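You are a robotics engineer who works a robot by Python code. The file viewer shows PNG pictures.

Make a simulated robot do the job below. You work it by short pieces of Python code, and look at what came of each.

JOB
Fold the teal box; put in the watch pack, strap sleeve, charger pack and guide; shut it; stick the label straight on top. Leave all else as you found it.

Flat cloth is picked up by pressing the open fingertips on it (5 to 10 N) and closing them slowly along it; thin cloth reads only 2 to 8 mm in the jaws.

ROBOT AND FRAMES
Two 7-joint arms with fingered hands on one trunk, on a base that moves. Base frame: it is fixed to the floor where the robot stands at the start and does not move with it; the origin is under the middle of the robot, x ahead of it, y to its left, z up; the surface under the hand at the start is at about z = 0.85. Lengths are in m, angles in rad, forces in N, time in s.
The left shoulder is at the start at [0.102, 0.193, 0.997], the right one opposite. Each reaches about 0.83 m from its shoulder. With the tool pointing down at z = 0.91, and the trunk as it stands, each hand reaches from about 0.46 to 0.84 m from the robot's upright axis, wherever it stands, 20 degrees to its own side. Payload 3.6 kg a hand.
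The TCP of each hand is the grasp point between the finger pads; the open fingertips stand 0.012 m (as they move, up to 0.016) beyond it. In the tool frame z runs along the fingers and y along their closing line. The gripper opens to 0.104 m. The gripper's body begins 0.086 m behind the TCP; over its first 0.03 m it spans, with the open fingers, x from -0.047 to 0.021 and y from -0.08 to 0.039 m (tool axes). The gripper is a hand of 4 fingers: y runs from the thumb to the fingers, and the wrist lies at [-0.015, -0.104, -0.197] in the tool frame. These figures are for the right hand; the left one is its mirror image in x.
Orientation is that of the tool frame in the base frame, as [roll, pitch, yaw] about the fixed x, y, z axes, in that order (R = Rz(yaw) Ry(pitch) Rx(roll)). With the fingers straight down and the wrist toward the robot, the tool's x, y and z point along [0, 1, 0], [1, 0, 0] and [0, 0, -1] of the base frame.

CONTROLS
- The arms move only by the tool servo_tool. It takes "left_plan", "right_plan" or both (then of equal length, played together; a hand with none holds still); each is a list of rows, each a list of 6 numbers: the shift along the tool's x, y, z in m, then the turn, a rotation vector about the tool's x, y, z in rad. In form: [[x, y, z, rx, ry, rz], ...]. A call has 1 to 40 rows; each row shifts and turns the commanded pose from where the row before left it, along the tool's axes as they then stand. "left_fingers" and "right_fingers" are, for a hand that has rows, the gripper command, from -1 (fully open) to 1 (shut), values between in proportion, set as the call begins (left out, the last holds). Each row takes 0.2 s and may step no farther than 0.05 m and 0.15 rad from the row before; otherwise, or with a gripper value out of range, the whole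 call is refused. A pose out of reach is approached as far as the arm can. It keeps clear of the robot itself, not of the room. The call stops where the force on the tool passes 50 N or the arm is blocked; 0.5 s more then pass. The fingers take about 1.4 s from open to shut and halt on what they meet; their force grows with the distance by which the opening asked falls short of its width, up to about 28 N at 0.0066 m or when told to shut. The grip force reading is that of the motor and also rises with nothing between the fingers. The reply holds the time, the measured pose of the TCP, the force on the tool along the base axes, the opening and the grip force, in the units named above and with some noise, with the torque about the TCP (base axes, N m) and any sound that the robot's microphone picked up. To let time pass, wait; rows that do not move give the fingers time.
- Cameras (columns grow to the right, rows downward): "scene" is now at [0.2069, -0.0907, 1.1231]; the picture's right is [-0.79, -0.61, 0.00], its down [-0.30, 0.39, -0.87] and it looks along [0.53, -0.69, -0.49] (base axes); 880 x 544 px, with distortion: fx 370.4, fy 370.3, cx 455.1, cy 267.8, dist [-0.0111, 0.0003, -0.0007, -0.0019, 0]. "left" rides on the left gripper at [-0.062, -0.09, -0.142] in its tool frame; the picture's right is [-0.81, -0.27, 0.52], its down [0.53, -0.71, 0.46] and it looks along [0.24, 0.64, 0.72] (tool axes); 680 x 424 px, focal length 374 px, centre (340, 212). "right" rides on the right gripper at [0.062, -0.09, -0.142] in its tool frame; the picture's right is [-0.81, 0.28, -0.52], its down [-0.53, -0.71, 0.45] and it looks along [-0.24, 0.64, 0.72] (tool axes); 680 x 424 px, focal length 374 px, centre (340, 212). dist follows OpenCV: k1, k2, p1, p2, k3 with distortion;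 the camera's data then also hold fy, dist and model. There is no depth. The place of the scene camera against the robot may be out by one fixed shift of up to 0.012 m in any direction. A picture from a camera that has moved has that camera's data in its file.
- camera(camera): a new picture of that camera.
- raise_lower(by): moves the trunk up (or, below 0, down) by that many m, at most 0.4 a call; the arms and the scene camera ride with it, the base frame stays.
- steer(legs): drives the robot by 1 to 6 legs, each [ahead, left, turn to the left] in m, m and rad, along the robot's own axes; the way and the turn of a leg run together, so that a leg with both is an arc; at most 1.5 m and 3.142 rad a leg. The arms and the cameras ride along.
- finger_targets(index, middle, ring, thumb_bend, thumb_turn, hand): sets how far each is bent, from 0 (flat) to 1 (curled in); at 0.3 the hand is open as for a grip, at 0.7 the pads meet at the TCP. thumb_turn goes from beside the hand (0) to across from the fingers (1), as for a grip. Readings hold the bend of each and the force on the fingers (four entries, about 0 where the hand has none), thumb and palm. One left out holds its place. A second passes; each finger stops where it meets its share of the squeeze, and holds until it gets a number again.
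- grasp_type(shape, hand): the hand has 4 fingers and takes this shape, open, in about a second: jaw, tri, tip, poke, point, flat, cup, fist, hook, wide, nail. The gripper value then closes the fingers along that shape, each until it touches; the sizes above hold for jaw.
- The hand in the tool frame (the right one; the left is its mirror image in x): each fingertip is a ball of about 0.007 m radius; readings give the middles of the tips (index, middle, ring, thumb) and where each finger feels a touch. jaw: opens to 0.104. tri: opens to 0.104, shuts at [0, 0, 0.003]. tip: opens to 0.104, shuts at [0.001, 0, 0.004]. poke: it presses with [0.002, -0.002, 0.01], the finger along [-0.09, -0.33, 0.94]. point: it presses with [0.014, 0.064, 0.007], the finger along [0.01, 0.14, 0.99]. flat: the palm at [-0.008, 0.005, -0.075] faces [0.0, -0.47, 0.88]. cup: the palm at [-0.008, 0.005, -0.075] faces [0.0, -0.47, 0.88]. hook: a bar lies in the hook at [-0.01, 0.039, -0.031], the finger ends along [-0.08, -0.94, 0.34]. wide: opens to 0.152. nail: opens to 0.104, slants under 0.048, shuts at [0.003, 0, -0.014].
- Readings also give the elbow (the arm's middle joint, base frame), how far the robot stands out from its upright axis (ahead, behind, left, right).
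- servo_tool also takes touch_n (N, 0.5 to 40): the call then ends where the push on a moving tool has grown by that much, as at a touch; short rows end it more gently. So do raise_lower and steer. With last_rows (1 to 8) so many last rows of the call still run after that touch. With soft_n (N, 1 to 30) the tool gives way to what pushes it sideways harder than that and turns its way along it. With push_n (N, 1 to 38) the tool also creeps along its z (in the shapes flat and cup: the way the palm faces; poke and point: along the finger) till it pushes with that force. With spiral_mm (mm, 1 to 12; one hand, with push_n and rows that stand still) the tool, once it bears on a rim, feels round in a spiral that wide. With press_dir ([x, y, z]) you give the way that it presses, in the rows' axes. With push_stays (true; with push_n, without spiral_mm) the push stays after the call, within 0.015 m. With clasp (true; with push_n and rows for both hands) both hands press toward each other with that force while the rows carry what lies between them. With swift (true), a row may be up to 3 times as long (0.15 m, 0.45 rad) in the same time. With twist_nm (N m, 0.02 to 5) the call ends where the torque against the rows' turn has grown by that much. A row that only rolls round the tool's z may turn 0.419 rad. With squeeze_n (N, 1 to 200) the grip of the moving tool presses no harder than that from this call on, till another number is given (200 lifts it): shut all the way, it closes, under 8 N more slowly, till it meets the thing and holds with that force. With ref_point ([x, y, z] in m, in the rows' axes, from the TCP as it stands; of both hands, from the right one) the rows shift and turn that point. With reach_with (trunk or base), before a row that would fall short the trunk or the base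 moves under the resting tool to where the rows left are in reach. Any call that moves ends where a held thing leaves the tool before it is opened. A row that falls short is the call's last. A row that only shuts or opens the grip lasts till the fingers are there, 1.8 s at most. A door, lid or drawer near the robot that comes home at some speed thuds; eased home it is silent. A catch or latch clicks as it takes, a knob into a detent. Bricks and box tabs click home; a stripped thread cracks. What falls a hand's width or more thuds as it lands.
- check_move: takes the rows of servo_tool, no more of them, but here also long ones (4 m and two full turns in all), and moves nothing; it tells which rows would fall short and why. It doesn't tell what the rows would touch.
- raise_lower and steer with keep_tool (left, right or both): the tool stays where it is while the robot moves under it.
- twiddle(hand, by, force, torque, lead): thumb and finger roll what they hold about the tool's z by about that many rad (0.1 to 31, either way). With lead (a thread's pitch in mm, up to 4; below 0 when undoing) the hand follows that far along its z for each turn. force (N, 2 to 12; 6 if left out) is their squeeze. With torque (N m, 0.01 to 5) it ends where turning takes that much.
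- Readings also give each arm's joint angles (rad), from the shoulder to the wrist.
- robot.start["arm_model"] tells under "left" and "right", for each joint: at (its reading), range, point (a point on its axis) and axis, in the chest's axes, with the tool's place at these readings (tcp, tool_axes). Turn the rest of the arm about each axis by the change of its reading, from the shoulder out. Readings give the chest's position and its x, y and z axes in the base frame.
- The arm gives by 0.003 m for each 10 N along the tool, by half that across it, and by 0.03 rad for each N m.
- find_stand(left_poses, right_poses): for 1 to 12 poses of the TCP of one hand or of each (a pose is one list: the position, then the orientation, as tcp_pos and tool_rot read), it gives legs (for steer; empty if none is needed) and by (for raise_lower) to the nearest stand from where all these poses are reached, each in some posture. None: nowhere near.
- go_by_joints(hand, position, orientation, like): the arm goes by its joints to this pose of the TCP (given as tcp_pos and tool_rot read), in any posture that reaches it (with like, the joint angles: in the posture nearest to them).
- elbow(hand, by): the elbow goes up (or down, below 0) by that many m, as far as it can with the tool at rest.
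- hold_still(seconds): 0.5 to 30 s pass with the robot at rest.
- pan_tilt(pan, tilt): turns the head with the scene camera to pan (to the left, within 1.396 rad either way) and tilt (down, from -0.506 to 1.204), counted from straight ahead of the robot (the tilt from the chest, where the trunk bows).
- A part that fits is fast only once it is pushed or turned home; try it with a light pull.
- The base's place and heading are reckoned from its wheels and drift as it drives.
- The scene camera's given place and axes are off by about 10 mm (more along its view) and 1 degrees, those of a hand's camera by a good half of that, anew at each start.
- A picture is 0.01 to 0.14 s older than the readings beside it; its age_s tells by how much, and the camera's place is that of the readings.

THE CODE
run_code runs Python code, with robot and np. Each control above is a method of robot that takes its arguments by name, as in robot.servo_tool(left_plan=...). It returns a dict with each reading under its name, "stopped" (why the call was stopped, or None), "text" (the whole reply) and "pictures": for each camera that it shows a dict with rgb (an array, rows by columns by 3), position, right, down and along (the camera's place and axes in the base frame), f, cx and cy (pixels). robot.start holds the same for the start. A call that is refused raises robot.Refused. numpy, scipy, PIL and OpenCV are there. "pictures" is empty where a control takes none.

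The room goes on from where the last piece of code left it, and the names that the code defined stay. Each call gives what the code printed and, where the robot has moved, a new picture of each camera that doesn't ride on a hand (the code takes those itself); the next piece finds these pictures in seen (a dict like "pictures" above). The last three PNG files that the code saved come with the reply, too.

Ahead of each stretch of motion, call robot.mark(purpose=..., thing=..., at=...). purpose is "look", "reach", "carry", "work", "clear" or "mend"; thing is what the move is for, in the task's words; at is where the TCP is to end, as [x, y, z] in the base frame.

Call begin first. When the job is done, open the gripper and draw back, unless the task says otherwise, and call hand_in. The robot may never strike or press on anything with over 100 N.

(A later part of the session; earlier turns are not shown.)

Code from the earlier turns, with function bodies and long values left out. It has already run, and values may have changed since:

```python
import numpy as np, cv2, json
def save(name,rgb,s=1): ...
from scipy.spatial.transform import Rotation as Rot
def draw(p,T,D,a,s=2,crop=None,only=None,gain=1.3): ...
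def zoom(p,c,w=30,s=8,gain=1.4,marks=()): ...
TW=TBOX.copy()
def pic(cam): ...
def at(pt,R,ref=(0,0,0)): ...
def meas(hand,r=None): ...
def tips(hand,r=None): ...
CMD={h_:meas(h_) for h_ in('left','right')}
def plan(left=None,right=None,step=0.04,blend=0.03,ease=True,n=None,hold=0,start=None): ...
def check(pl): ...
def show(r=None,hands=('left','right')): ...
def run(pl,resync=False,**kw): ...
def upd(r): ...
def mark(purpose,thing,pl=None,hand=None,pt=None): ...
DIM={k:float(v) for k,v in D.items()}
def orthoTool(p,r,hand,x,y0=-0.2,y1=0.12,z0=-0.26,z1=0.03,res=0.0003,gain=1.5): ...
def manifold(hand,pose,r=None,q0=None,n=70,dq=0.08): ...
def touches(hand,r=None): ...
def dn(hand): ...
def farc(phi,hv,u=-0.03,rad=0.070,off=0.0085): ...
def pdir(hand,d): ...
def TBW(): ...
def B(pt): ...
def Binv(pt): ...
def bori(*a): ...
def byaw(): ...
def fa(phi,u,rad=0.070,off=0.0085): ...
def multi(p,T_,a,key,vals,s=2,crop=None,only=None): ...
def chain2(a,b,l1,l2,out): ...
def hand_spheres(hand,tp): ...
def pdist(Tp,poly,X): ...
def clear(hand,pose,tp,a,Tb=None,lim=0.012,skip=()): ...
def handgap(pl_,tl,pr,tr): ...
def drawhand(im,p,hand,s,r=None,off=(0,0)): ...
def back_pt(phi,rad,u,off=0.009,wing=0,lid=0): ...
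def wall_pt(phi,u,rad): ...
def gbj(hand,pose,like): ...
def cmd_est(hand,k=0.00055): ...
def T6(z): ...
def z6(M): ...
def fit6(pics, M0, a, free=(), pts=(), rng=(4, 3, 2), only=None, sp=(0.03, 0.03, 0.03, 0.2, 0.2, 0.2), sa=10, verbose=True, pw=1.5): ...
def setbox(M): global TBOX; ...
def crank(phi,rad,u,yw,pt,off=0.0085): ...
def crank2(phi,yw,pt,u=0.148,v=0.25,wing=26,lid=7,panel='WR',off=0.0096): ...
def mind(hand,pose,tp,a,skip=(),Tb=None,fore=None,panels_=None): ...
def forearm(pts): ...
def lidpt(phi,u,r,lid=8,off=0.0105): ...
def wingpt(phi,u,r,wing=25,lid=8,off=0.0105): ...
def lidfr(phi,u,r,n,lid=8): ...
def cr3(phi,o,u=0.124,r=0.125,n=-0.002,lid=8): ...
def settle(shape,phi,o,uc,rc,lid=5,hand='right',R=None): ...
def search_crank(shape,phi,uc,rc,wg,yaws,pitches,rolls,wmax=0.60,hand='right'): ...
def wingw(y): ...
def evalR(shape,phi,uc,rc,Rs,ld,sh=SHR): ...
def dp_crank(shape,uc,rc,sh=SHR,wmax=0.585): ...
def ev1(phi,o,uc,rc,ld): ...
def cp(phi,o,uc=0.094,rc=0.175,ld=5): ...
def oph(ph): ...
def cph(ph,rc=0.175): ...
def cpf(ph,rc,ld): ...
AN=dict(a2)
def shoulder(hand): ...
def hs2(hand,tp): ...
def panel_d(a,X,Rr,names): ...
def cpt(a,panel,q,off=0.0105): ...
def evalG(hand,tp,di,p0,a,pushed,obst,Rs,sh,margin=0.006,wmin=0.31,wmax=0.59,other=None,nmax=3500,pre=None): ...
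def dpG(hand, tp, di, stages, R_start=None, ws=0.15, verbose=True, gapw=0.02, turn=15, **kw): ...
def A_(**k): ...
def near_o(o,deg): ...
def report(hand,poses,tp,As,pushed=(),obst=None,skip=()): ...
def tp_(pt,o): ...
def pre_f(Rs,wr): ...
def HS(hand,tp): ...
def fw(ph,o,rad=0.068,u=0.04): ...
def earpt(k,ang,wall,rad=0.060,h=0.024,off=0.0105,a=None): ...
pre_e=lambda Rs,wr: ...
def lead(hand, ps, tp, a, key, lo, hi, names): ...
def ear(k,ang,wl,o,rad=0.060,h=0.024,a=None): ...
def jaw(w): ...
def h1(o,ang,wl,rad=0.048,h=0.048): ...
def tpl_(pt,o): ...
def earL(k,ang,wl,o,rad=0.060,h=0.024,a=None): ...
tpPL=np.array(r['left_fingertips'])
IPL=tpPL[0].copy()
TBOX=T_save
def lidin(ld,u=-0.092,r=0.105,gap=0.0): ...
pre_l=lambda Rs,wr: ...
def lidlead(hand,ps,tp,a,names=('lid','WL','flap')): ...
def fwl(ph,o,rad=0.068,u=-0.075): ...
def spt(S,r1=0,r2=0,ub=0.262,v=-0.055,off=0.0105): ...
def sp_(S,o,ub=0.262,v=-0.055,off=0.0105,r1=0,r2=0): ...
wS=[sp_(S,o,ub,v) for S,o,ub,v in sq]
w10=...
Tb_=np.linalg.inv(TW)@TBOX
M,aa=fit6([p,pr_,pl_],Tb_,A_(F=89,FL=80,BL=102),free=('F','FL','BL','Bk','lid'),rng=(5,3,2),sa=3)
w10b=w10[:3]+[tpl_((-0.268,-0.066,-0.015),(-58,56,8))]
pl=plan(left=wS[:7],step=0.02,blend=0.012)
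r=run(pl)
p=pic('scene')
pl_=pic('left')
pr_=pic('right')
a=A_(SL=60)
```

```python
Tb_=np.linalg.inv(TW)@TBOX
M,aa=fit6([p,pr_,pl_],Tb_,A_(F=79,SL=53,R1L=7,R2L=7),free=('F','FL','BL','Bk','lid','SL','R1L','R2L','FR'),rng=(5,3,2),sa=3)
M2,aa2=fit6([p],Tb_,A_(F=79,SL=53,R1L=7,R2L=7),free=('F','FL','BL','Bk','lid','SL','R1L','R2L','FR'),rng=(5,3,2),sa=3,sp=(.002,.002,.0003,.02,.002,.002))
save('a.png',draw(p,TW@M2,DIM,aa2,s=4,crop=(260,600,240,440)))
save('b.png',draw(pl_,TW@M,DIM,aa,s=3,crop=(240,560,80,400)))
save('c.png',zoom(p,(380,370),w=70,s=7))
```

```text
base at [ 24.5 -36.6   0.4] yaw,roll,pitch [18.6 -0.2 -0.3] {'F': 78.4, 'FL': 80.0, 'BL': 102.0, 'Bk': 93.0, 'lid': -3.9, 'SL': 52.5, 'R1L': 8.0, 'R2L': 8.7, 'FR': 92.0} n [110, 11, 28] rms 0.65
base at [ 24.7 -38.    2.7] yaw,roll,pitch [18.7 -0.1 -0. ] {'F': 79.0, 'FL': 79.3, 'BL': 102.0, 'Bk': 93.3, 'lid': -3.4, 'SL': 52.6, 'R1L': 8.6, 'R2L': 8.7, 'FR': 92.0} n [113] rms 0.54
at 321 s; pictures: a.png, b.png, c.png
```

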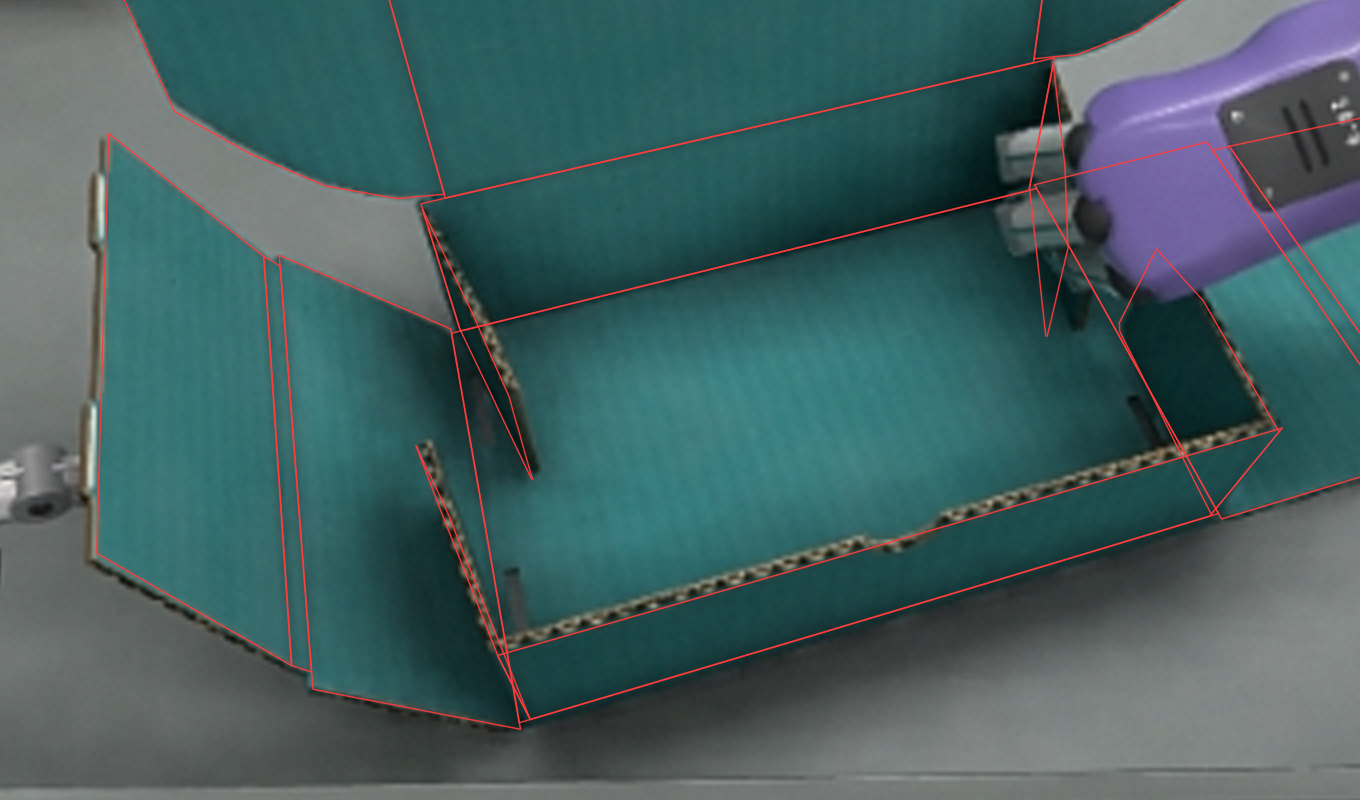

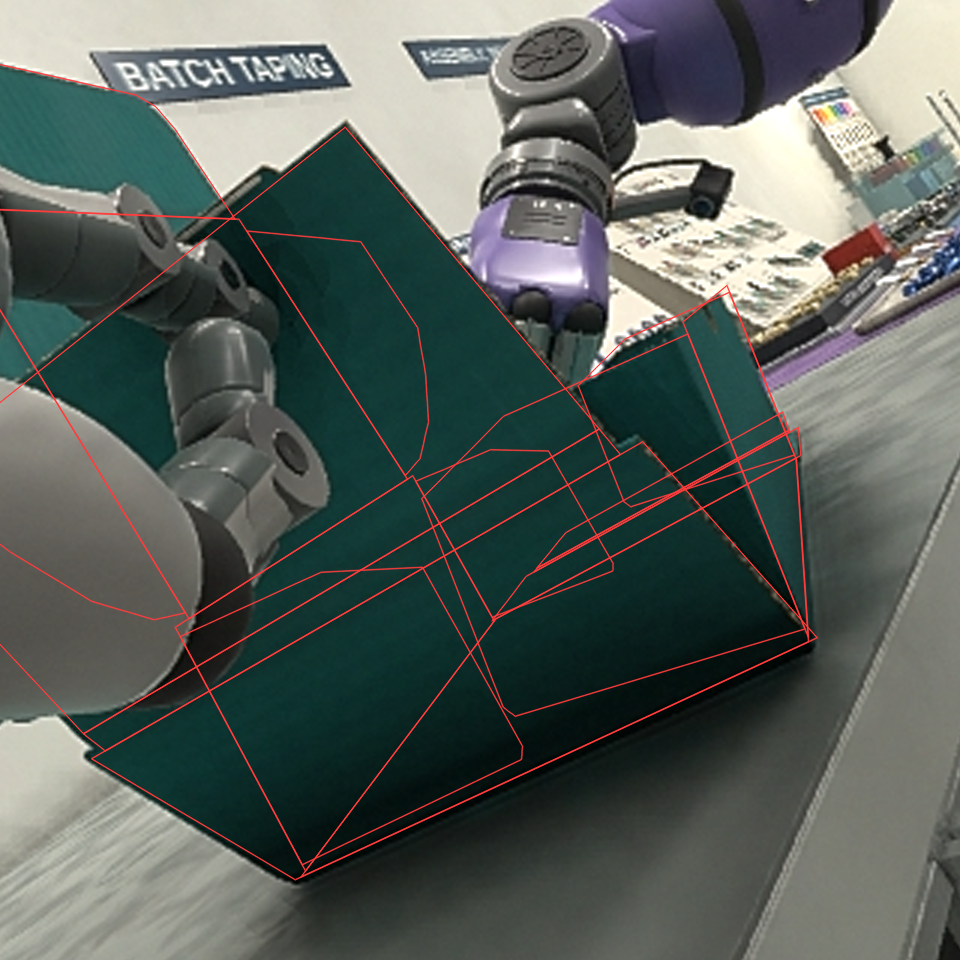

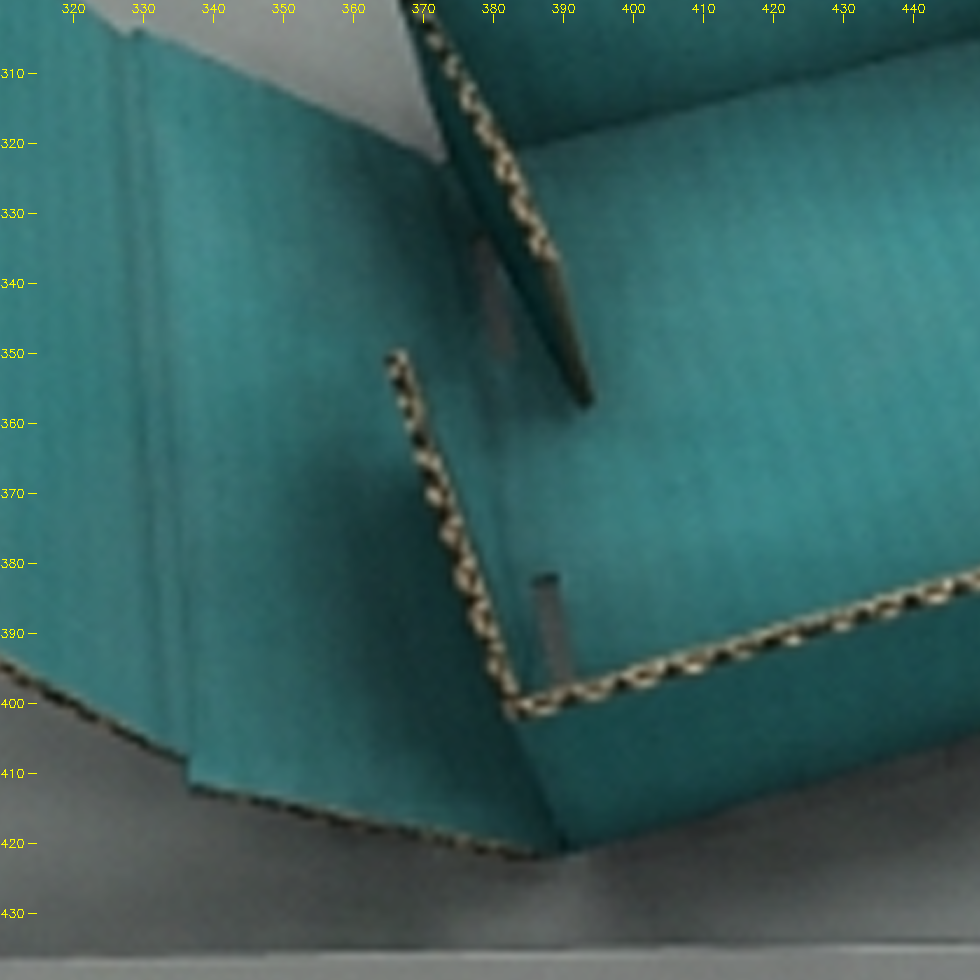

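```python
def rot_about(ps,axis,pt,deg):
    Rm=Rot.from_rotvec(np.array(axis,float)/np.linalg.norm(axis)*np.radians(deg)).as_matrix()
    return (pt+Rm@(ps[0]-pt),Rm@ps[1])
CMD['right']=meas('right')
ax=TBW()[:3,0]; hp=B((0,0.0764,0.0015))
rows=[rot_about(CMD['right'],ax,hp,d) for d in (0,0,0,-1,-2,-2.8,-2.8)]
mark('work','teal box: hold back wall square',{'right':rows},'right')
r=run({'right':rows},resync=True,push_n=4,press_dir=dn('right'),push_stays=True); show(r); print(r['text'][:600])
p=pic('scene'); pl_=pic('left'); pr_=pic('right')
M2,aa2=fit6([p],Tb_,A_(F=79,SL=53,R1L=8,R2L=8,Bk=90,BL=92),free=('F','FL','BL','Bk','lid','SL','R1L','R2L','FR'),rng=(5,3,2),sa=3,sp=(.002,.002,.0003,.02,.002,.002))
save('a.png',draw(p,TW@M2,DIM,aa2,s=3.5,crop=(260,620,180,440)))
save('b.png',draw(pl_,TW@M2,DIM,aa2,s=1.6)); save('c.png',draw(pr_,TW@M2,DIM,aa2,s=1.6))
```

```text
t 322.7 stopped: None {'left_touch': [[-0.0191, 0.0675, 0.0056], None, None, None], 'right_still pressing with': 4, 'right_touch': [[0.0083, 0.0023, 0.0042], [-0.0088, -0.0016, 0.0029], [-0.0252, -0.0055, -0.0033], [0.0006, -0.003, 0.0037]], "right joints allow a turn about the tool's z of": [0.873, -3.491]}
  left tcp [-193.7 -136.8   69. ] cmd err [-2.2 -1.   0.1] ypr [-62.6  54.9  -0.1] F [-0.6 -1.2 -0.7] gap 0.096 ff [0.9, 0.0, 0.0, 0.1, 0.0, 0.0] bend [0.29, 1.0, 1.0, 0.98, 0.87]
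     tips [[-155.9, -132.6, 119.8], [-243.2, -152.4, 96.9], [-256.2, -141.2, 97.1], [-189.8, -154.0, 110.1]] elbow [-367. -510.  127.] q [ 0.14  0.7   0.15  1.76  2.34 -1.14 -1.62]
  right tcp [116.   21.3  48.2] cmd err [0. 0. 0.] ypr [120.7   0.4 -38. ] F [ 2.4 -1.4  4.7] gap 0.0001 ff [17.7, 5.4, 1.1, 0.1, 26.2, 0.1] bend [0.69, 0.71, 0.72, 0.68, 1.0]
     tips [[111.6, 16.6, 41.8], [109.1, 28.3, 51.8], [107.2, 38.7, 66.9], [122.1, 24.7, 45.3]] elbow [ 427. -256.  216.] q [ 1.22  0.82 -0.94  1.63  1.75 -0.99 -1.84]
time_s: 322.7
left_tcp_pos: [0.6277, -0.2008, 0.919]
left_tool_rot: [2.184, 0.002, -0.846]
left_ft_force: [0.3, 1.3, -0.7]
left_wrist_torque: [-0.04, 0.0, 0.0]
left_finger_gap: 0.096
left_grip_force: 0.1
left_shape: point
left_bend: [0.29, 1.0, 1.0, 0.98, 0.87]
left_finger forces: [0.9, 0.0, 0.0, 0.1, 0.0, 0.0]
left_fingertips: [[-0.0138, 0.0619, -0.0002], [0.0089, -0.0066, -0.0579], [0.0248, -0.0101, -0.0632], [-0.0172, 0.031, -0.0273]]
left_touch: [[-0.0191, 0.0675, 0.0056], -, -, -]
left_joint angles: [0.143, 0.705, 0.152, 1.756, 2.342, -1.14, -1.625]
left_elbow: [0.7054, 0.2035, 0.977]
rig
base at [ 24.7 -38.4   2.7] yaw,roll,pitch [18.8 -0.1 -0. ] {'F': 81.3, 'FL': 80.0, 'BL': 92.0, 'Bk': 93.1, 'lid': -3.2, 'SL': 52.7, 'R1L': 7.9, 'R2L': 7.8, 'FR': 92.0} n [98] rms 0.51
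at 323 s; pictures: scene, a.png, b.png, c.png
```

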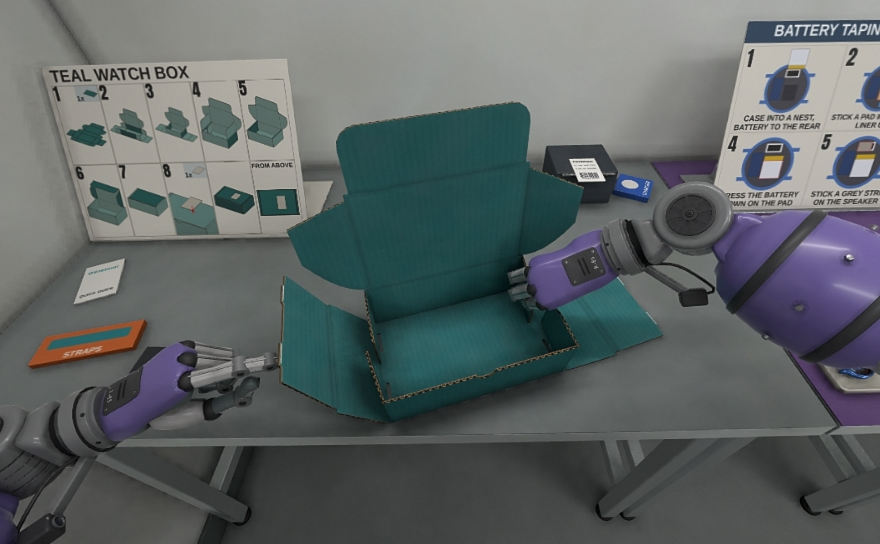

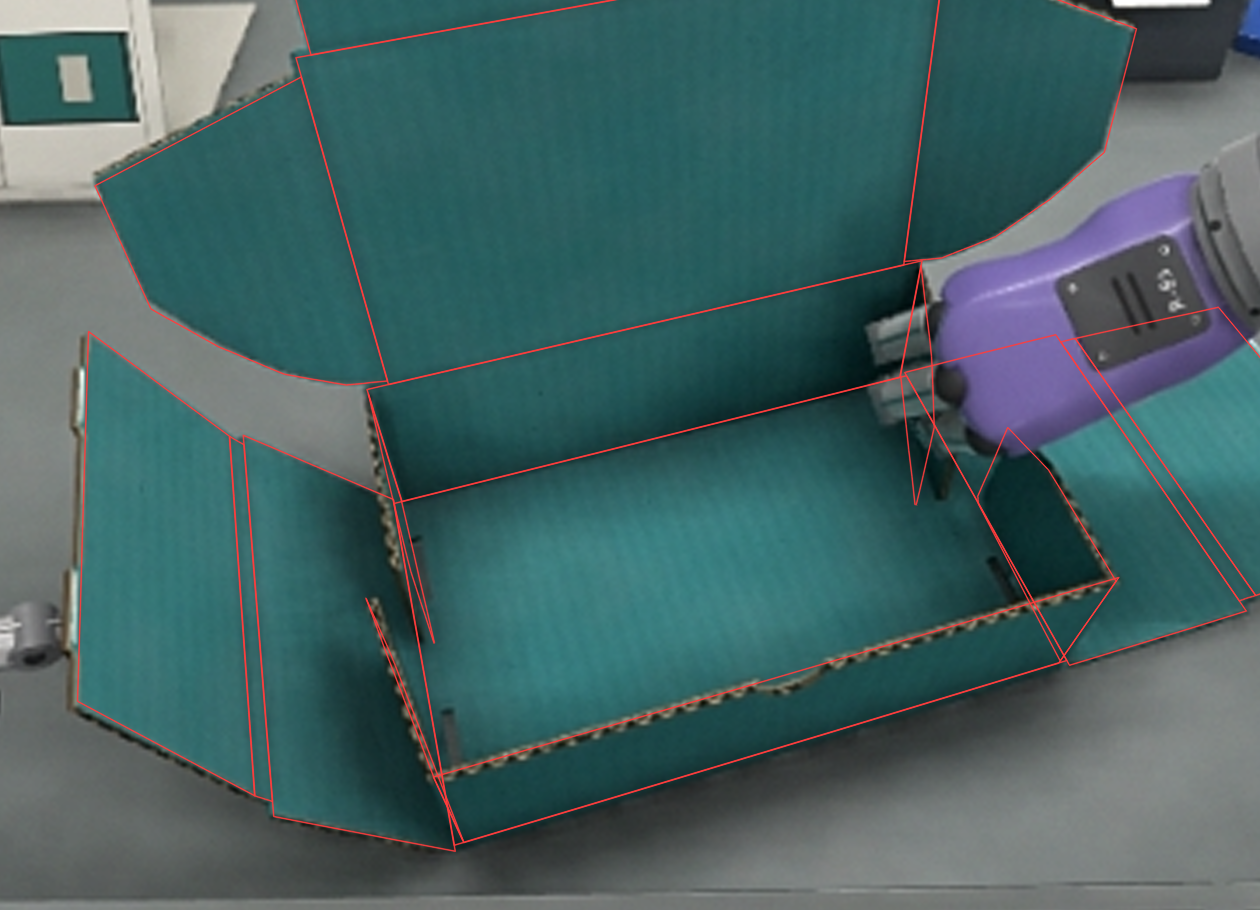

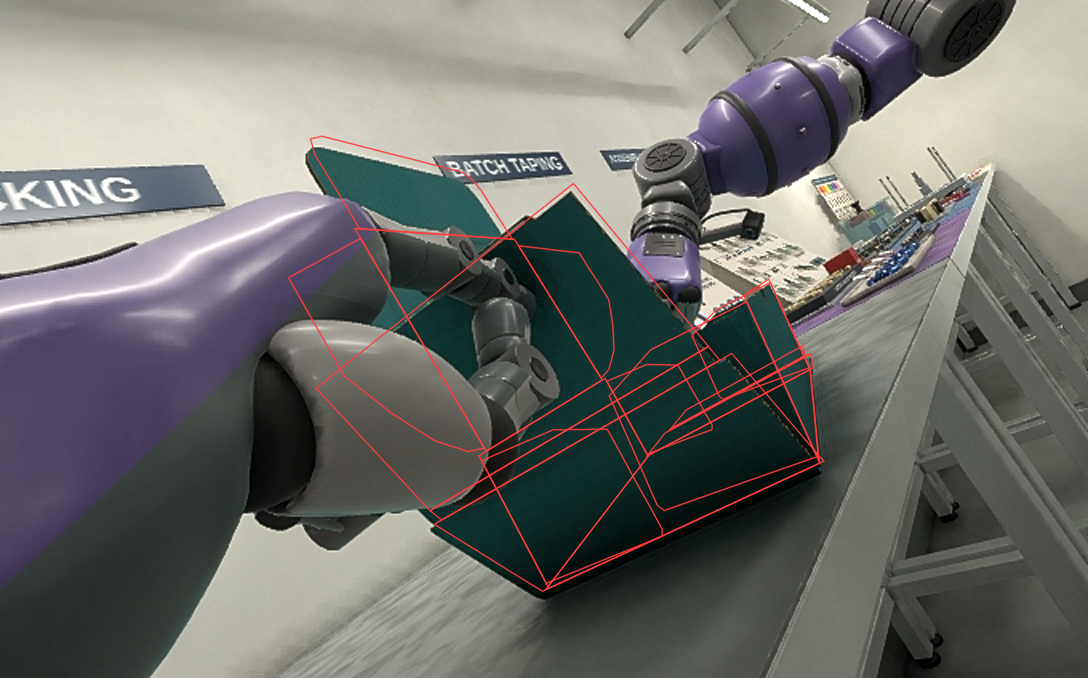

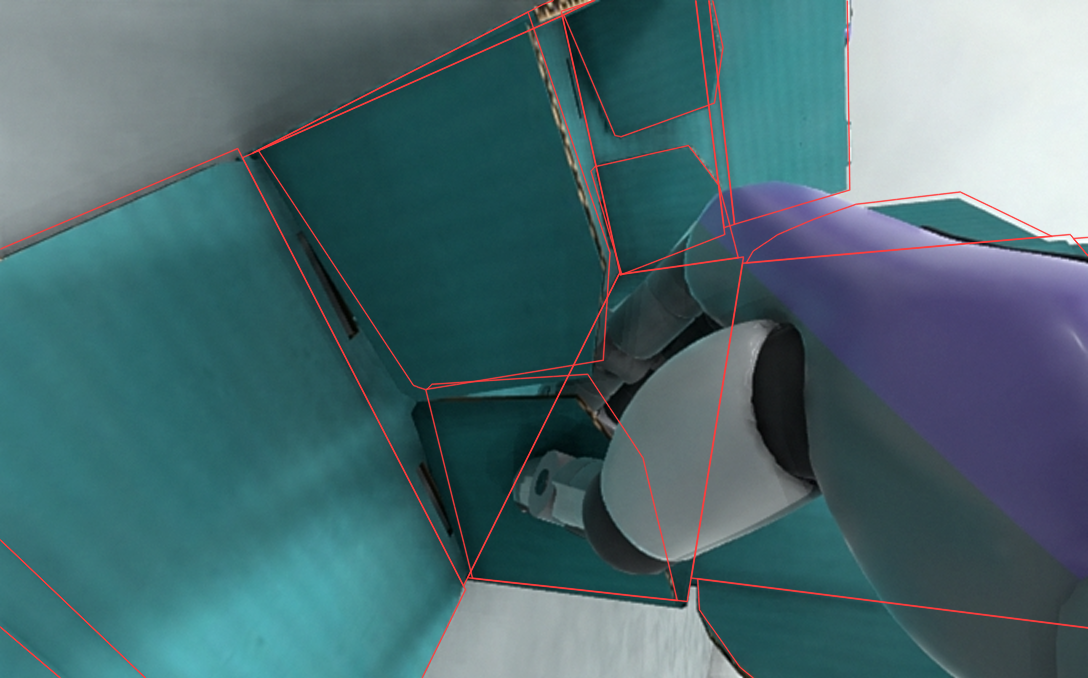

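```python
AN.update(F=80,FL=80,BL=88,Bk=92)
def wallpt(S,r1,r2,rho,off=0.0095,side=-1):
    # mid-plane model; returns box-frame (u,z) of a ball on the outer face of the inner wall
    d=lambda a_:np.array([-np.cos(np.radians(a_)),np.sin(np.radians(a_))])   # a_=0 outward, 90 up, 180 inward (left side)
    H=np.array([-0.1183,0.0015])+0.0775*d(S)+0.0075*d(S+r1); th=S+r1+r2
    q=H+rho*d(th)+off*d(th-90)
    return np.array([q[0]*(-side),q[1]])
def wp_(S,r1,r2,rho,v,o,ref,off=0.0095,side=-1):
    u_,z_=wallpt(S,r1,r2,rho,off,side); return at(B((u_,v,z_)),bori(*o),ref)
print(Binv(tips('left')[0])*1000, wallpt(52.7,8,8,0.057,0.0105)*1000)
st=[(65,8.5,0.057,-0.028,(-84,55,0)),(78,9,0.056,-0.023,(-87,53,0)),(90,10,0.054,-0.018,(-88,50,0))]
wS2=[wp_(S,r_,r_,rho,v,o,IPL,0.0105) for S,r_,rho,v,o in st]
report('left',wS2,tpPL,[A_(SL=S,R1L=r_,R2L=r_,FL=88) for S,r_,*_ in st],pushed=('R2L',),obst=('F','FL','SL','base','WL','lid','Bk'))
tJL=lambda w: jaw(w)*[-1,1,1]
print(tJL(0.048)*1000, tpPL*1000)
roll=[(20,0.054,50),(45,0.050,43),(70,0.044,34),(90,0.041,27),(110,0.044,21),(130,0.051,16),(150,0.055,12)]
for yw in (-88,-80):
  print('yaw',yw)
  wR=[wp_(90,th/2,th/2,rho,-0.018,(yw,pt,0),tJL(0.048)[0],0.0085) for th,rho,pt in roll]
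  report('left',wR,tJL(0.048),[A_(SL=90,R1L=th/2,R2L=th/2,FL=90,BL=90,Bk=90) for th,*_ in roll],pushed=('R2L','R1L'),obst=('F','FL','SL','base','WL','lid','Bk'))
  for ps in wR: print((Binv(tJL(0.048)@ps[1].T+ps[0])*1000).round().tolist(), handgap(ps,tJL(0.048),meas('right'),jaw(0.0)))
```

```text
[-200.9306  -33.1706  119.7649] [-199.4225  118.982 ]
   [-172.  -28.  134.] [-65.4  55.    0. ] (np.float64(0.1), 'index_tip:R2L') (np.float64(50.0), 'fore:table') [ 0.2  0.7  0.1  1.8  2.3 -1.1 -1.6] 0.0 [0.427]
   [-139.  -23.  142.] [-68.5  53.    0. ] (np.float64(-0.2), 'index_tip:R2L') (np.float64(54.7), 'fore:table') [ 0.4  0.7 -0.   1.8  2.3 -1.1 -1.5] 0.0 [0.424]
   [-108.  -18.  141.] [-69.4  50.    0. ] (np.float64(-0.6), 'index_tip:R2L') (np.float64(40.1), 'palm:WL') [ 0.5  0.7 -0.1  1.8  2.2 -1.  -1.4] 0.0 [0.419]
[[ -6.  31.   4.]
 [ 11.  31.   4.]
 [ 27.  32.   0.]
 [ -0. -32.   3.]] [[-13.9  62.7  -0.3]
 [  8.9  -6.6 -57.9]
 [ 24.8 -10.1 -63.2]
 [-17.2  31.  -27.3]]
yaw -88
   [-107.  -18.  140.] [-69.4  50.    0. ] (np.float64(-2.6), 'index_tip:R2L') (np.float64(21.6), 'thumb_tip:SL') [ 0.5  0.8 -0.2  1.9  2.2 -0.9 -1.3] 0.0 [0.397]
   [-86. -18. 127.] [-69.4  43.    0. ] (np.float64(-3.1), 'index_tip:R2L') (np.float64(5.0), 'thumb_tip:SL') [ 0.6  0.8 -0.3  1.9  2.  -0.8 -1.2] 0.0 [0.387]
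   [-76. -18. 108.] [-69.4  34.    0. ] (np.float64(-3.5), 'index_tip:R2L') (np.float64(-0.3), 'thumb_tip:SL') [ 0.7  0.9 -0.5  2.   1.8 -0.8 -1. ] 0.0 [0.38]
   [-72. -18.  93.] [-69.4  27.    0. ] (np.float64(-3.6), 'middle_tip:R2L') (np.float64(-0.1), 'thumb_tip:SL') [ 0.8  0.9 -0.6  2.   1.7 -0.8 -0.8] 0.0 [0.376]
   [-68. -18.  76.] [-69.4  21.    0. ] (np.float64(-3.7), 'middle_tip:R2L') (np.float64(-1.6), 'thumb_tip:SL') [ 0.9  0.9 -0.7  2.   1.5 -0.9 -0.7] 0.0 [0.376]
   [-67. -18.  56.] [-69.4  16.   -0. ] (np.float64(-3.6), 'middle_tip:R2L') (np.float64(-0.9), 'thumb_tip:SL') [ 0.9  0.8 -0.7  2.   1.5 -0.9 -0.6] 0.0 [0.38]
   [-76. -18.  38.] [-69.4  12.    0. ] (np.float64(-3.3), 'middle_tip:R2L') (np.float64(9.4), 'thumb_tip:SL') [ 0.9  0.9 -0.7  2.   1.4 -1.  -0.6] 0.0 [0.383]
[[-107.0, -18.0, 140.0], [-107.0, -1.0, 140.0], [-110.0, 15.0, 143.0], [-148.0, -13.0, 92.0]] (170, 'middle_tip', 'ring')
[[-86.0, -18.0, 127.0], [-87.0, -1.0, 127.0], [-89.0, 15.0, 131.0], [-133.0, -14.0, 85.0]] (148, 'middle_tip', 'ring')
[[-76.0, -18.0, 108.0], [-76.0, -1.0, 108.0], [-78.0, 15.0, 112.0], [-129.0, -14.0, 74.0]] (137, 'middle_tip', 'ring')
[[-72.0, -18.0, 93.0], [-73.0, -1.0, 93.0], [-74.0, 15.0, 97.0], [-129.0, -14.0, 65.0]] (133, 'ring_tip', 'ring')
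[[-68.0, -18.0, 76.0], [-68.0, -1.0, 76.0], [-70.0, 15.0, 80.0], [-127.0, -14.0, 55.0]] (125, 'ring', 'ring')
[[-67.0, -18.0, 56.0], [-68.0, -1.0, 56.0], [-68.0, 15.0, 60.0], [-128.0, -14.0, 39.0]] (119, 'ring', 'ring')
[[-76.0, -18.0, 38.0], [-77.0, -1.0, 38.0], [-77.0, 15.0, 42.0], [-138.0, -14.0, 25.0]] (126, 'ring', 'ring')
yaw -80
   [-107.  -18.  140.] [-61.4  50.    0. ] (np.float64(-2.6), 'index_tip:R2L') (np.float64(21.9), 'thumb_tip:SL') [ 0.4  0.8 -0.1  2.   2.1 -0.7 -1.3] 0.0 [0.368]
   [-86. -18. 127.] [-61.5  43.    0. ] (np.float64(-3.1), 'index_tip:R2L') (np.float64(5.2), 'thumb_tip:SL') [ 0.5  0.9 -0.3  2.1  1.9 -0.6 -1.1] 0.0 [0.358]
   [-76. -18. 108.] [-61.5  34.    0. ] (np.float64(-3.5), 'index_tip:R2L') (np.float64(-0.3), 'thumb_tip:SL') [ 0.6  0.9 -0.5  2.1  1.7 -0.6 -0.8] 0.0 [0.352]
   [-72. -18.  93.] [-61.4  27.    0. ] (np.float64(-3.6), 'index_tip:R2L') (np.float64(-0.1), 'thumb_tip:SL') [ 0.8  1.  -0.6  2.1  1.5 -0.7 -0.6] 0.0 [0.349]
   [-68. -18.  76.] [-61.4  21.    0. ] (np.float64(-4.5), 'middle_tip:R2L') (np.float64(-1.6), 'thumb_tip:SL') [ 0.8  0.9 -0.7  2.1  1.4 -0.8 -0.4] 0.0 [0.351]
   [-67. -18.  56.] [-61.4  16.    0. ] (np.float64(-5.1), 'middle_tip:R2L') (np.float64(-0.9), 'thumb_tip:SL') [ 0.9  0.9 -0.7  2.1  1.3 -0.8 -0.4] 0.0 [0.356]
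   [-76. -18.  38.] [-61.4  12.    0. ] (np.float64(-5.5), 'ring_tip:R2L') (np.float64(9.3), 'thumb_tip:SL') [ 0.9  0.9 -0.7  2.1  1.2 -0.9 -0.4] 0.0 [0.361]
[[-107.0, -18.0, 140.0], [-109.0, -1.0, 140.0], [-115.0, 14.0, 143.0], [-148.0, -19.0, 92.0]] (170, 'index_tip', 'ring')
[[-86.0, -18.0, 127.0], [-89.0, -1.0, 127.0], [-94.0, 14.0, 131.0], [-133.0, -20.0, 85.0]] (149, 'index_tip', 'ring')
[[-76.0, -18.0, 108.0], [-79.0, -1.0, 108.0], [-83.0, 14.0, 112.0], [-129.0, -21.0, 74.0]] (139, 'index_tip', 'ring')
[[-72.0, -18.0, 93.0], [-75.0, -1.0, 93.0], [-79.0, 14.0, 97.0], [-129.0, -22.0, 65.0]] (136, 'middle_tip', 'ring')
[[-68.0, -18.0, 76.0], [-71.0, -1.0, 76.0], [-74.0, 14.0, 80.0], [-127.0, -22.0, 55.0]] (130, 'ring', 'ring')
[[-67.0, -18.0, 56.0], [-70.0, -1.0, 56.0], [-73.0, 14.0, 60.0], [-128.0, -23.0, 39.0]] (124, 'ring', 'ring')
[[-76.0, -18.0, 38.0], [-79.0, -1.0, 38.0], [-82.0, 15.0, 42.0], [-138.0, -23.0, 25.0]] (131, 'ring', 'ring')
at 323 s; pictures: none, as the robot has not moved
```

```python
pl=plan(left=wS2,step=0.018,blend=0.012)
n=len(pl['left']); print(n)
c0=cmd_est('right'); CMD['right']=c0; m0=meas('right')
tgt=(m0[0]+TBW()[:3,:3]@np.array([0,0.0018,0.0020]),m0[1])
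s_=np.clip((np.arange(1,n+1)-1)/3,0,1)
pl['right']=[(c0[0]+(tgt[0]-c0[0])*s,m0[1]) for s in s_]
mark('work','teal box: fold left side wall up',pl,'left')
r=run(pl); show(r)
p=pic('scene'); pl_=pic('left'); pr_=pic('right')
M2,aa2=fit6([p],Tb_,A_(F=76,FL=89,SL=89,R1L=10,R2L=10,Bk=90,BL=90),free=('F','Bk','lid','SL','R1L','R2L'),rng=(5,3,2),sa=3,sp=(.003,.003,.001,.02,.004,.004))
save('a.png',draw(p,TW@M2,DIM,aa2,s=3.5,crop=(260,620,180,440)))
save('b.png',draw(pl_,TW@M2,DIM,aa2,s=1.6)); save('c.png',draw(pr_,TW@M2,DIM,aa2,s=1.6))
```

```text
7
t 325.2 stopped: None {'left_touch': [[-0.0102, 0.0691, 0.0054], None, None, None], 'right_touch': [[0.0078, 0.0026, 0.0038], [-0.0091, -0.0016, 0.0017], [-0.0261, -0.0058, -0.0013], [0.0006, -0.0034, 0.0026]], "left joints allow a turn about the tool's z of": [2.443, -0.873], "right joints allow a turn about the tool's z of": [0.873, -3.491]}
  left tcp [-115.2  -93.3   93.6] cmd err [ 0.3 -3.5  1.1] ypr [-69.5  50.    0.2] F [-0.1 -1.4  0.4] gap 0.0002 ff [0.9, 0.1, 0.1, 0.1, 0.0, 0.1] bend [0.29, 1.0, 1.0, 0.98, 0.87]
     tips [[-71.8, -92.4, 141.1], [-163.8, -102.0, 125.8], [-175.3, -89.4, 126.6], [-110.0, -109.8, 134.8]] elbow [-365. -443.  128.] q [ 0.44  0.73 -0.14  1.81  2.17 -1.02 -1.41]
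  right tcp [116.6  24.3  49.2] cmd err [ 1.2  1.2 -1. ] ypr [120.8   0.4 -37.5] F [2.3 1.1 0.1] gap 0.0001 ff [17.1, 5.7, 1.4, 0.0, 25.0, 0.0] bend [0.69, 0.71, 0.72, 0.68, 1.0]
     tips [[112.9, 19.5, 40.2], [109.7, 31.2, 52.7], [106.2, 42.4, 66.1], [122.7, 27.6, 46.3]] elbow [ 427. -253.  213.] q [ 1.22  0.82 -0.94  1.62  1.76 -1.   -1.85]
base at [ 24.5 -38.3   2. ] yaw,roll,pitch [18.9 -0.2 -0.2] {'F': 76.8, 'Bk': 91.6, 'lid': -3.7, 'SL': 89.1, 'R1L': 10.0, 'R2L': 10.0} n [93] rms 0.6
at 325 s; pictures: scene, a.png, b.png, c.png
```

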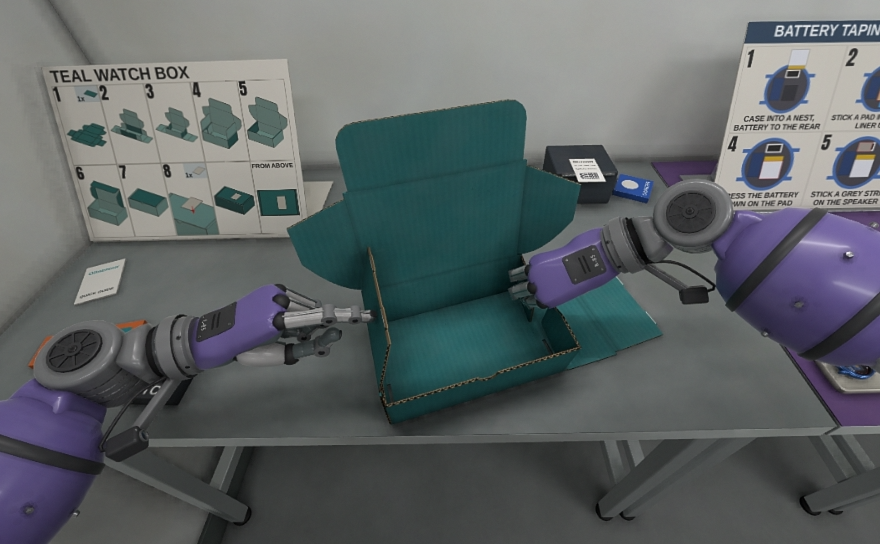

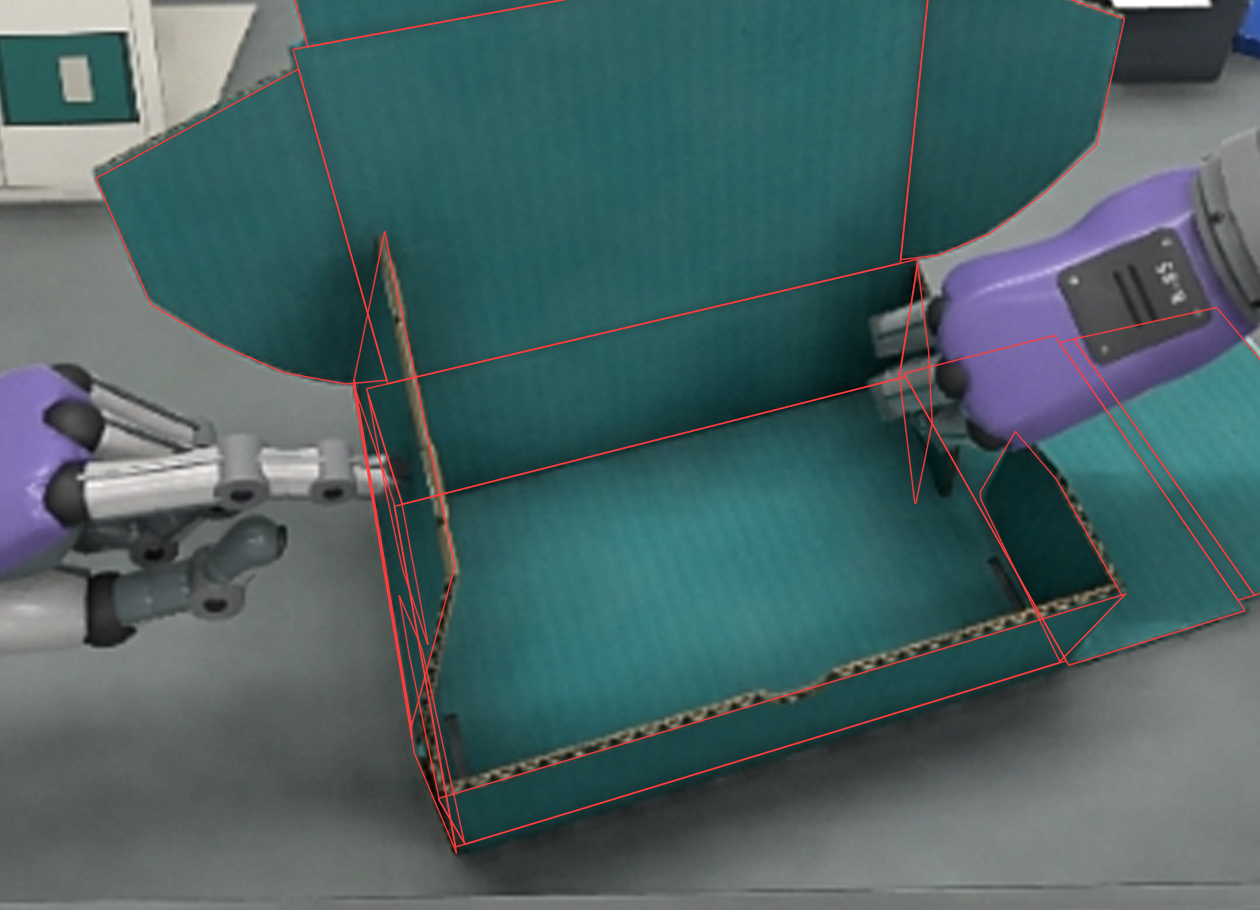

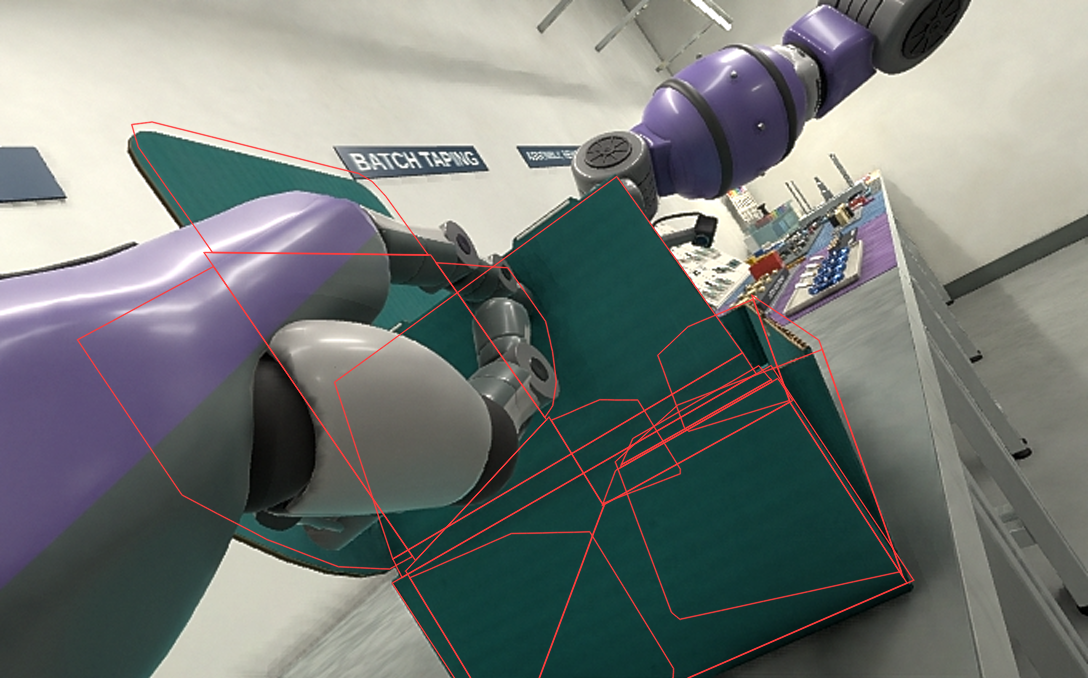

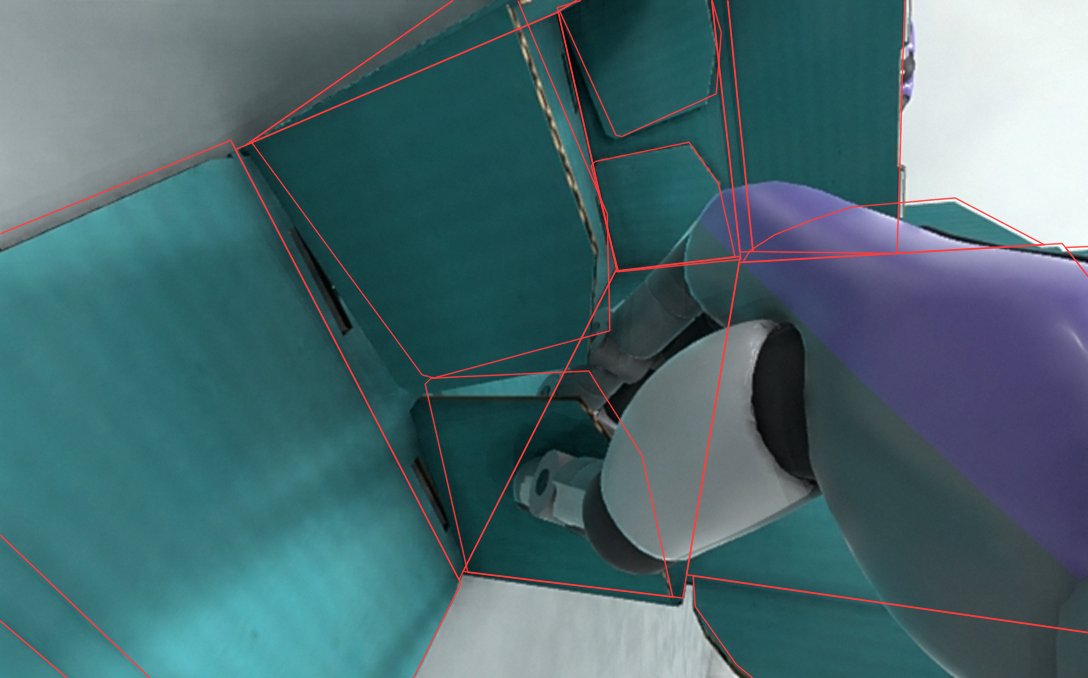

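```python
AN.update(F=77,FL=89,BL=90,Bk=91.5,SL=89,R1L=10,R2L=10)
roll1=[(24,0.054,49),(45,0.050,43),(70,0.044,34),(90,0.041,27)]
wR1=[wp_(90,th/2,th/2,rho,-0.017,(-88,pt,0),tJL(0.048)[0],0.0085) for th,rho,pt in roll1]
mark('work','teal box: roll left inner wall over',pt=wR1[-1][0])
r=upd(robot.grasp_type(shape='jaw',hand='left')); show(r,('left',))
p=pic('scene'); pl_=pic('left')
print(Binv(tips('left'))*1000)
save('a.png',draw(p,TBOX,DIM,AN,s=3.5,crop=(220,580,180,440)))
save('b.png',draw(pl_,TBOX,DIM,AN,s=1.6))
```

```text
t 326.1 stopped: None {'left_touch': [None, [0.007, 0.0558, 0.0118], None, None], 'right_touch': [[0.0082, 0.0024, 0.004], [-0.009, -0.0011, 0.0019], [-0.026, -0.0063, -0.0015], [0.0001, -0.0023, 0.0016]]}
  left tcp [-116.   -93.7   93.2] cmd err [-0.6 -3.9  0.7] ypr [-69.6  50.    0.2] F [-2.2 -0.2  0.1] gap 0.0937 ff [0.0, 1.1, 0.1, 0.1, 0.1, 0.0] bend [0.3, 0.34, 0.36, 0.35, 0.97]
     tips [[-75.6, -86.6, 136.4], [-84.8, -70.1, 132.3], [-92.6, -56.1, 131.4], [-147.3, -106.0, 48.9]] elbow [-365. -443.  128.] q [ 0.44  0.73 -0.14  1.81  2.17 -1.02 -1.41]
[[-110.1718  -15.1311  136.379 ]
 [-113.6005    3.3805  132.2834]
 [-116.5852   19.1954  131.405 ]
 [-184.263   -10.7507   48.9492]]
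at 327 s; pictures: scene, a.png, b.png
```

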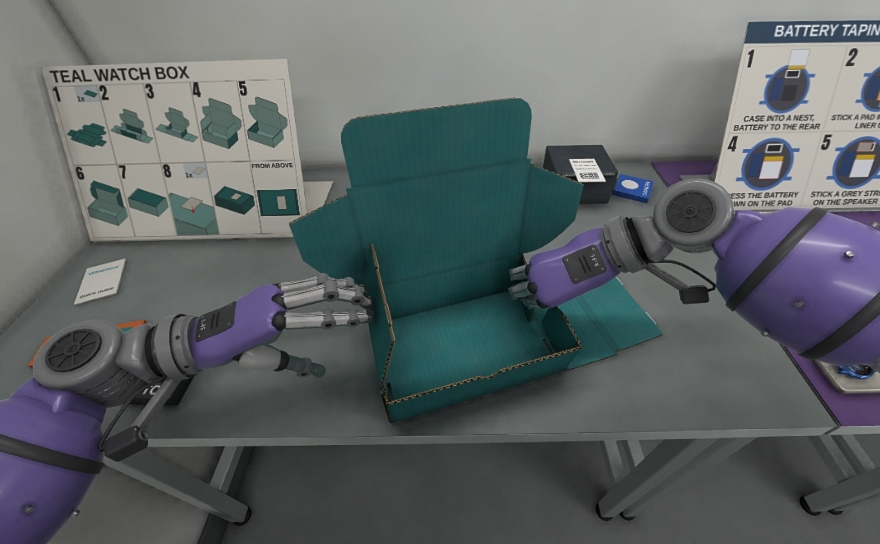

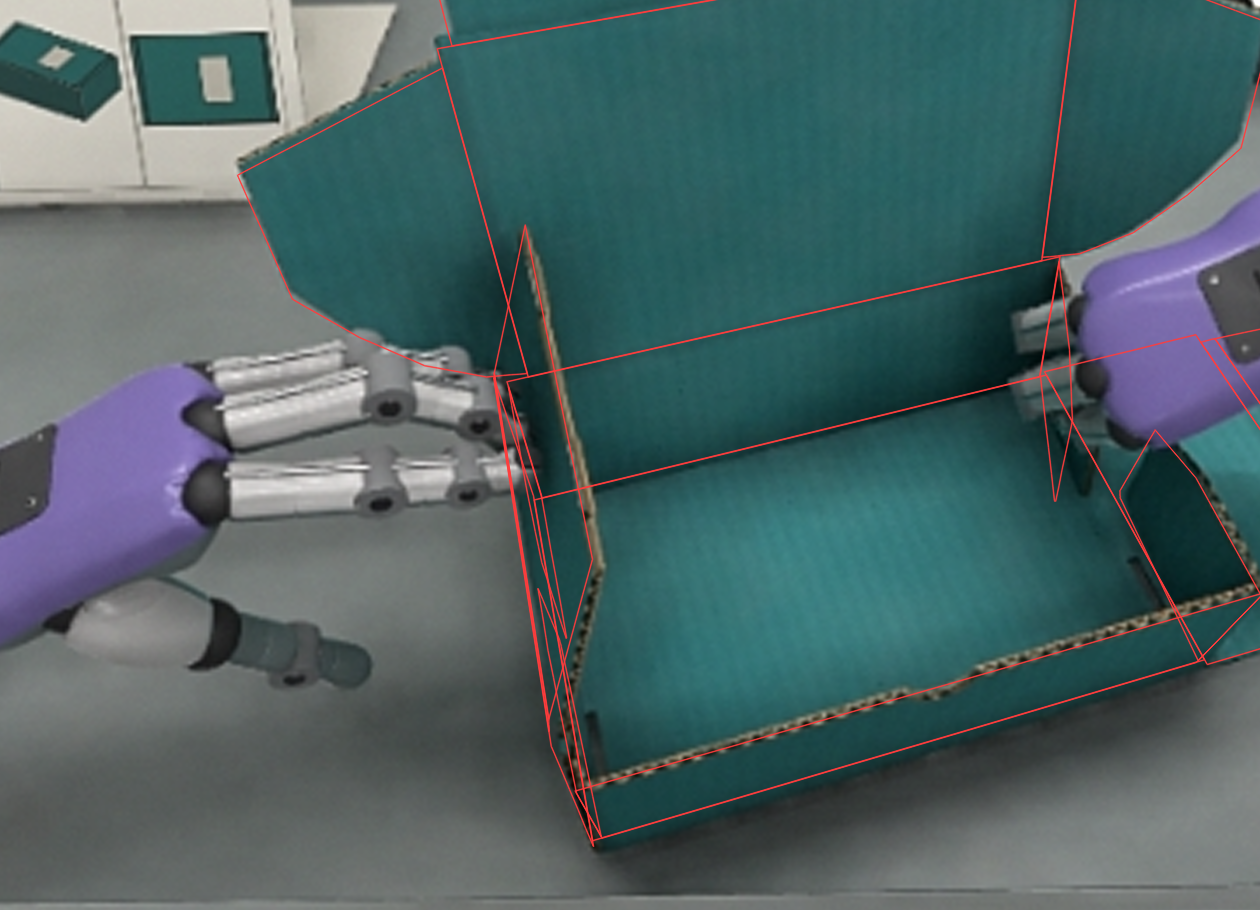

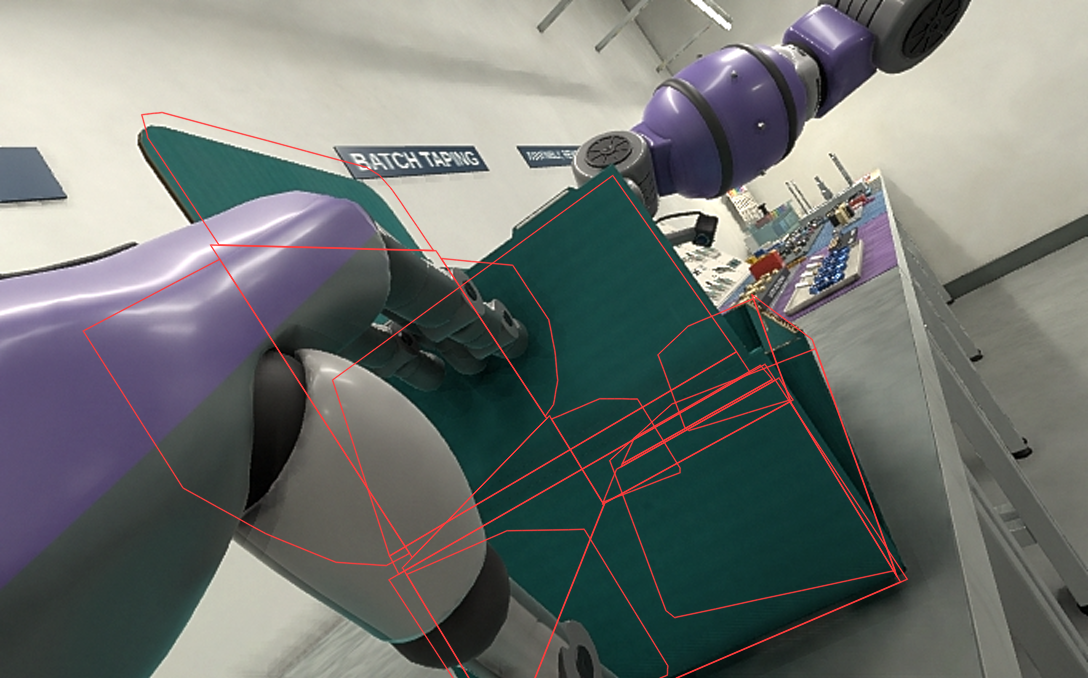

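```python
M2,aa2=fit6([p],Tb_,AN,free=('F','Bk','lid','SL','R1L','R2L','SR'),rng=(6,3,2),sa=3,sp=(.01,.01,.01,.05,.05,.05))
M3,aa3=fit6([p,pl_],Tb_,AN,free=('F','Bk','lid','SL','R1L','R2L','SR'),rng=(6,3,2),sa=3,sp=(.01,.01,.01,.05,.05,.05))
save('a.png',draw(p,TW@M2,DIM,aa2,s=2.6,crop=(220,700,80,440)))
```

```text
base at [ 23.8 -37.8   3.3] yaw,roll,pitch [18.5  0.3 -0.8] {'F': 76.1, 'Bk': 92.3, 'lid': -4.2, 'SL': 88.8, 'R1L': 9.9, 'R2L': 9.9, 'SR': 0.8} n [86] rms 0.51
base at [ 24.4 -38.8   2.6] yaw,roll,pitch [19.3  0.8 -0.4] {'F': 81.6, 'Bk': 91.4, 'lid': -4.2, 'SL': 90.5, 'R1L': 7.2, 'R2L': 7.0, 'SR': 1.5} n [86, 24] rms 0.74
at 327 s; pictures: a.png
```

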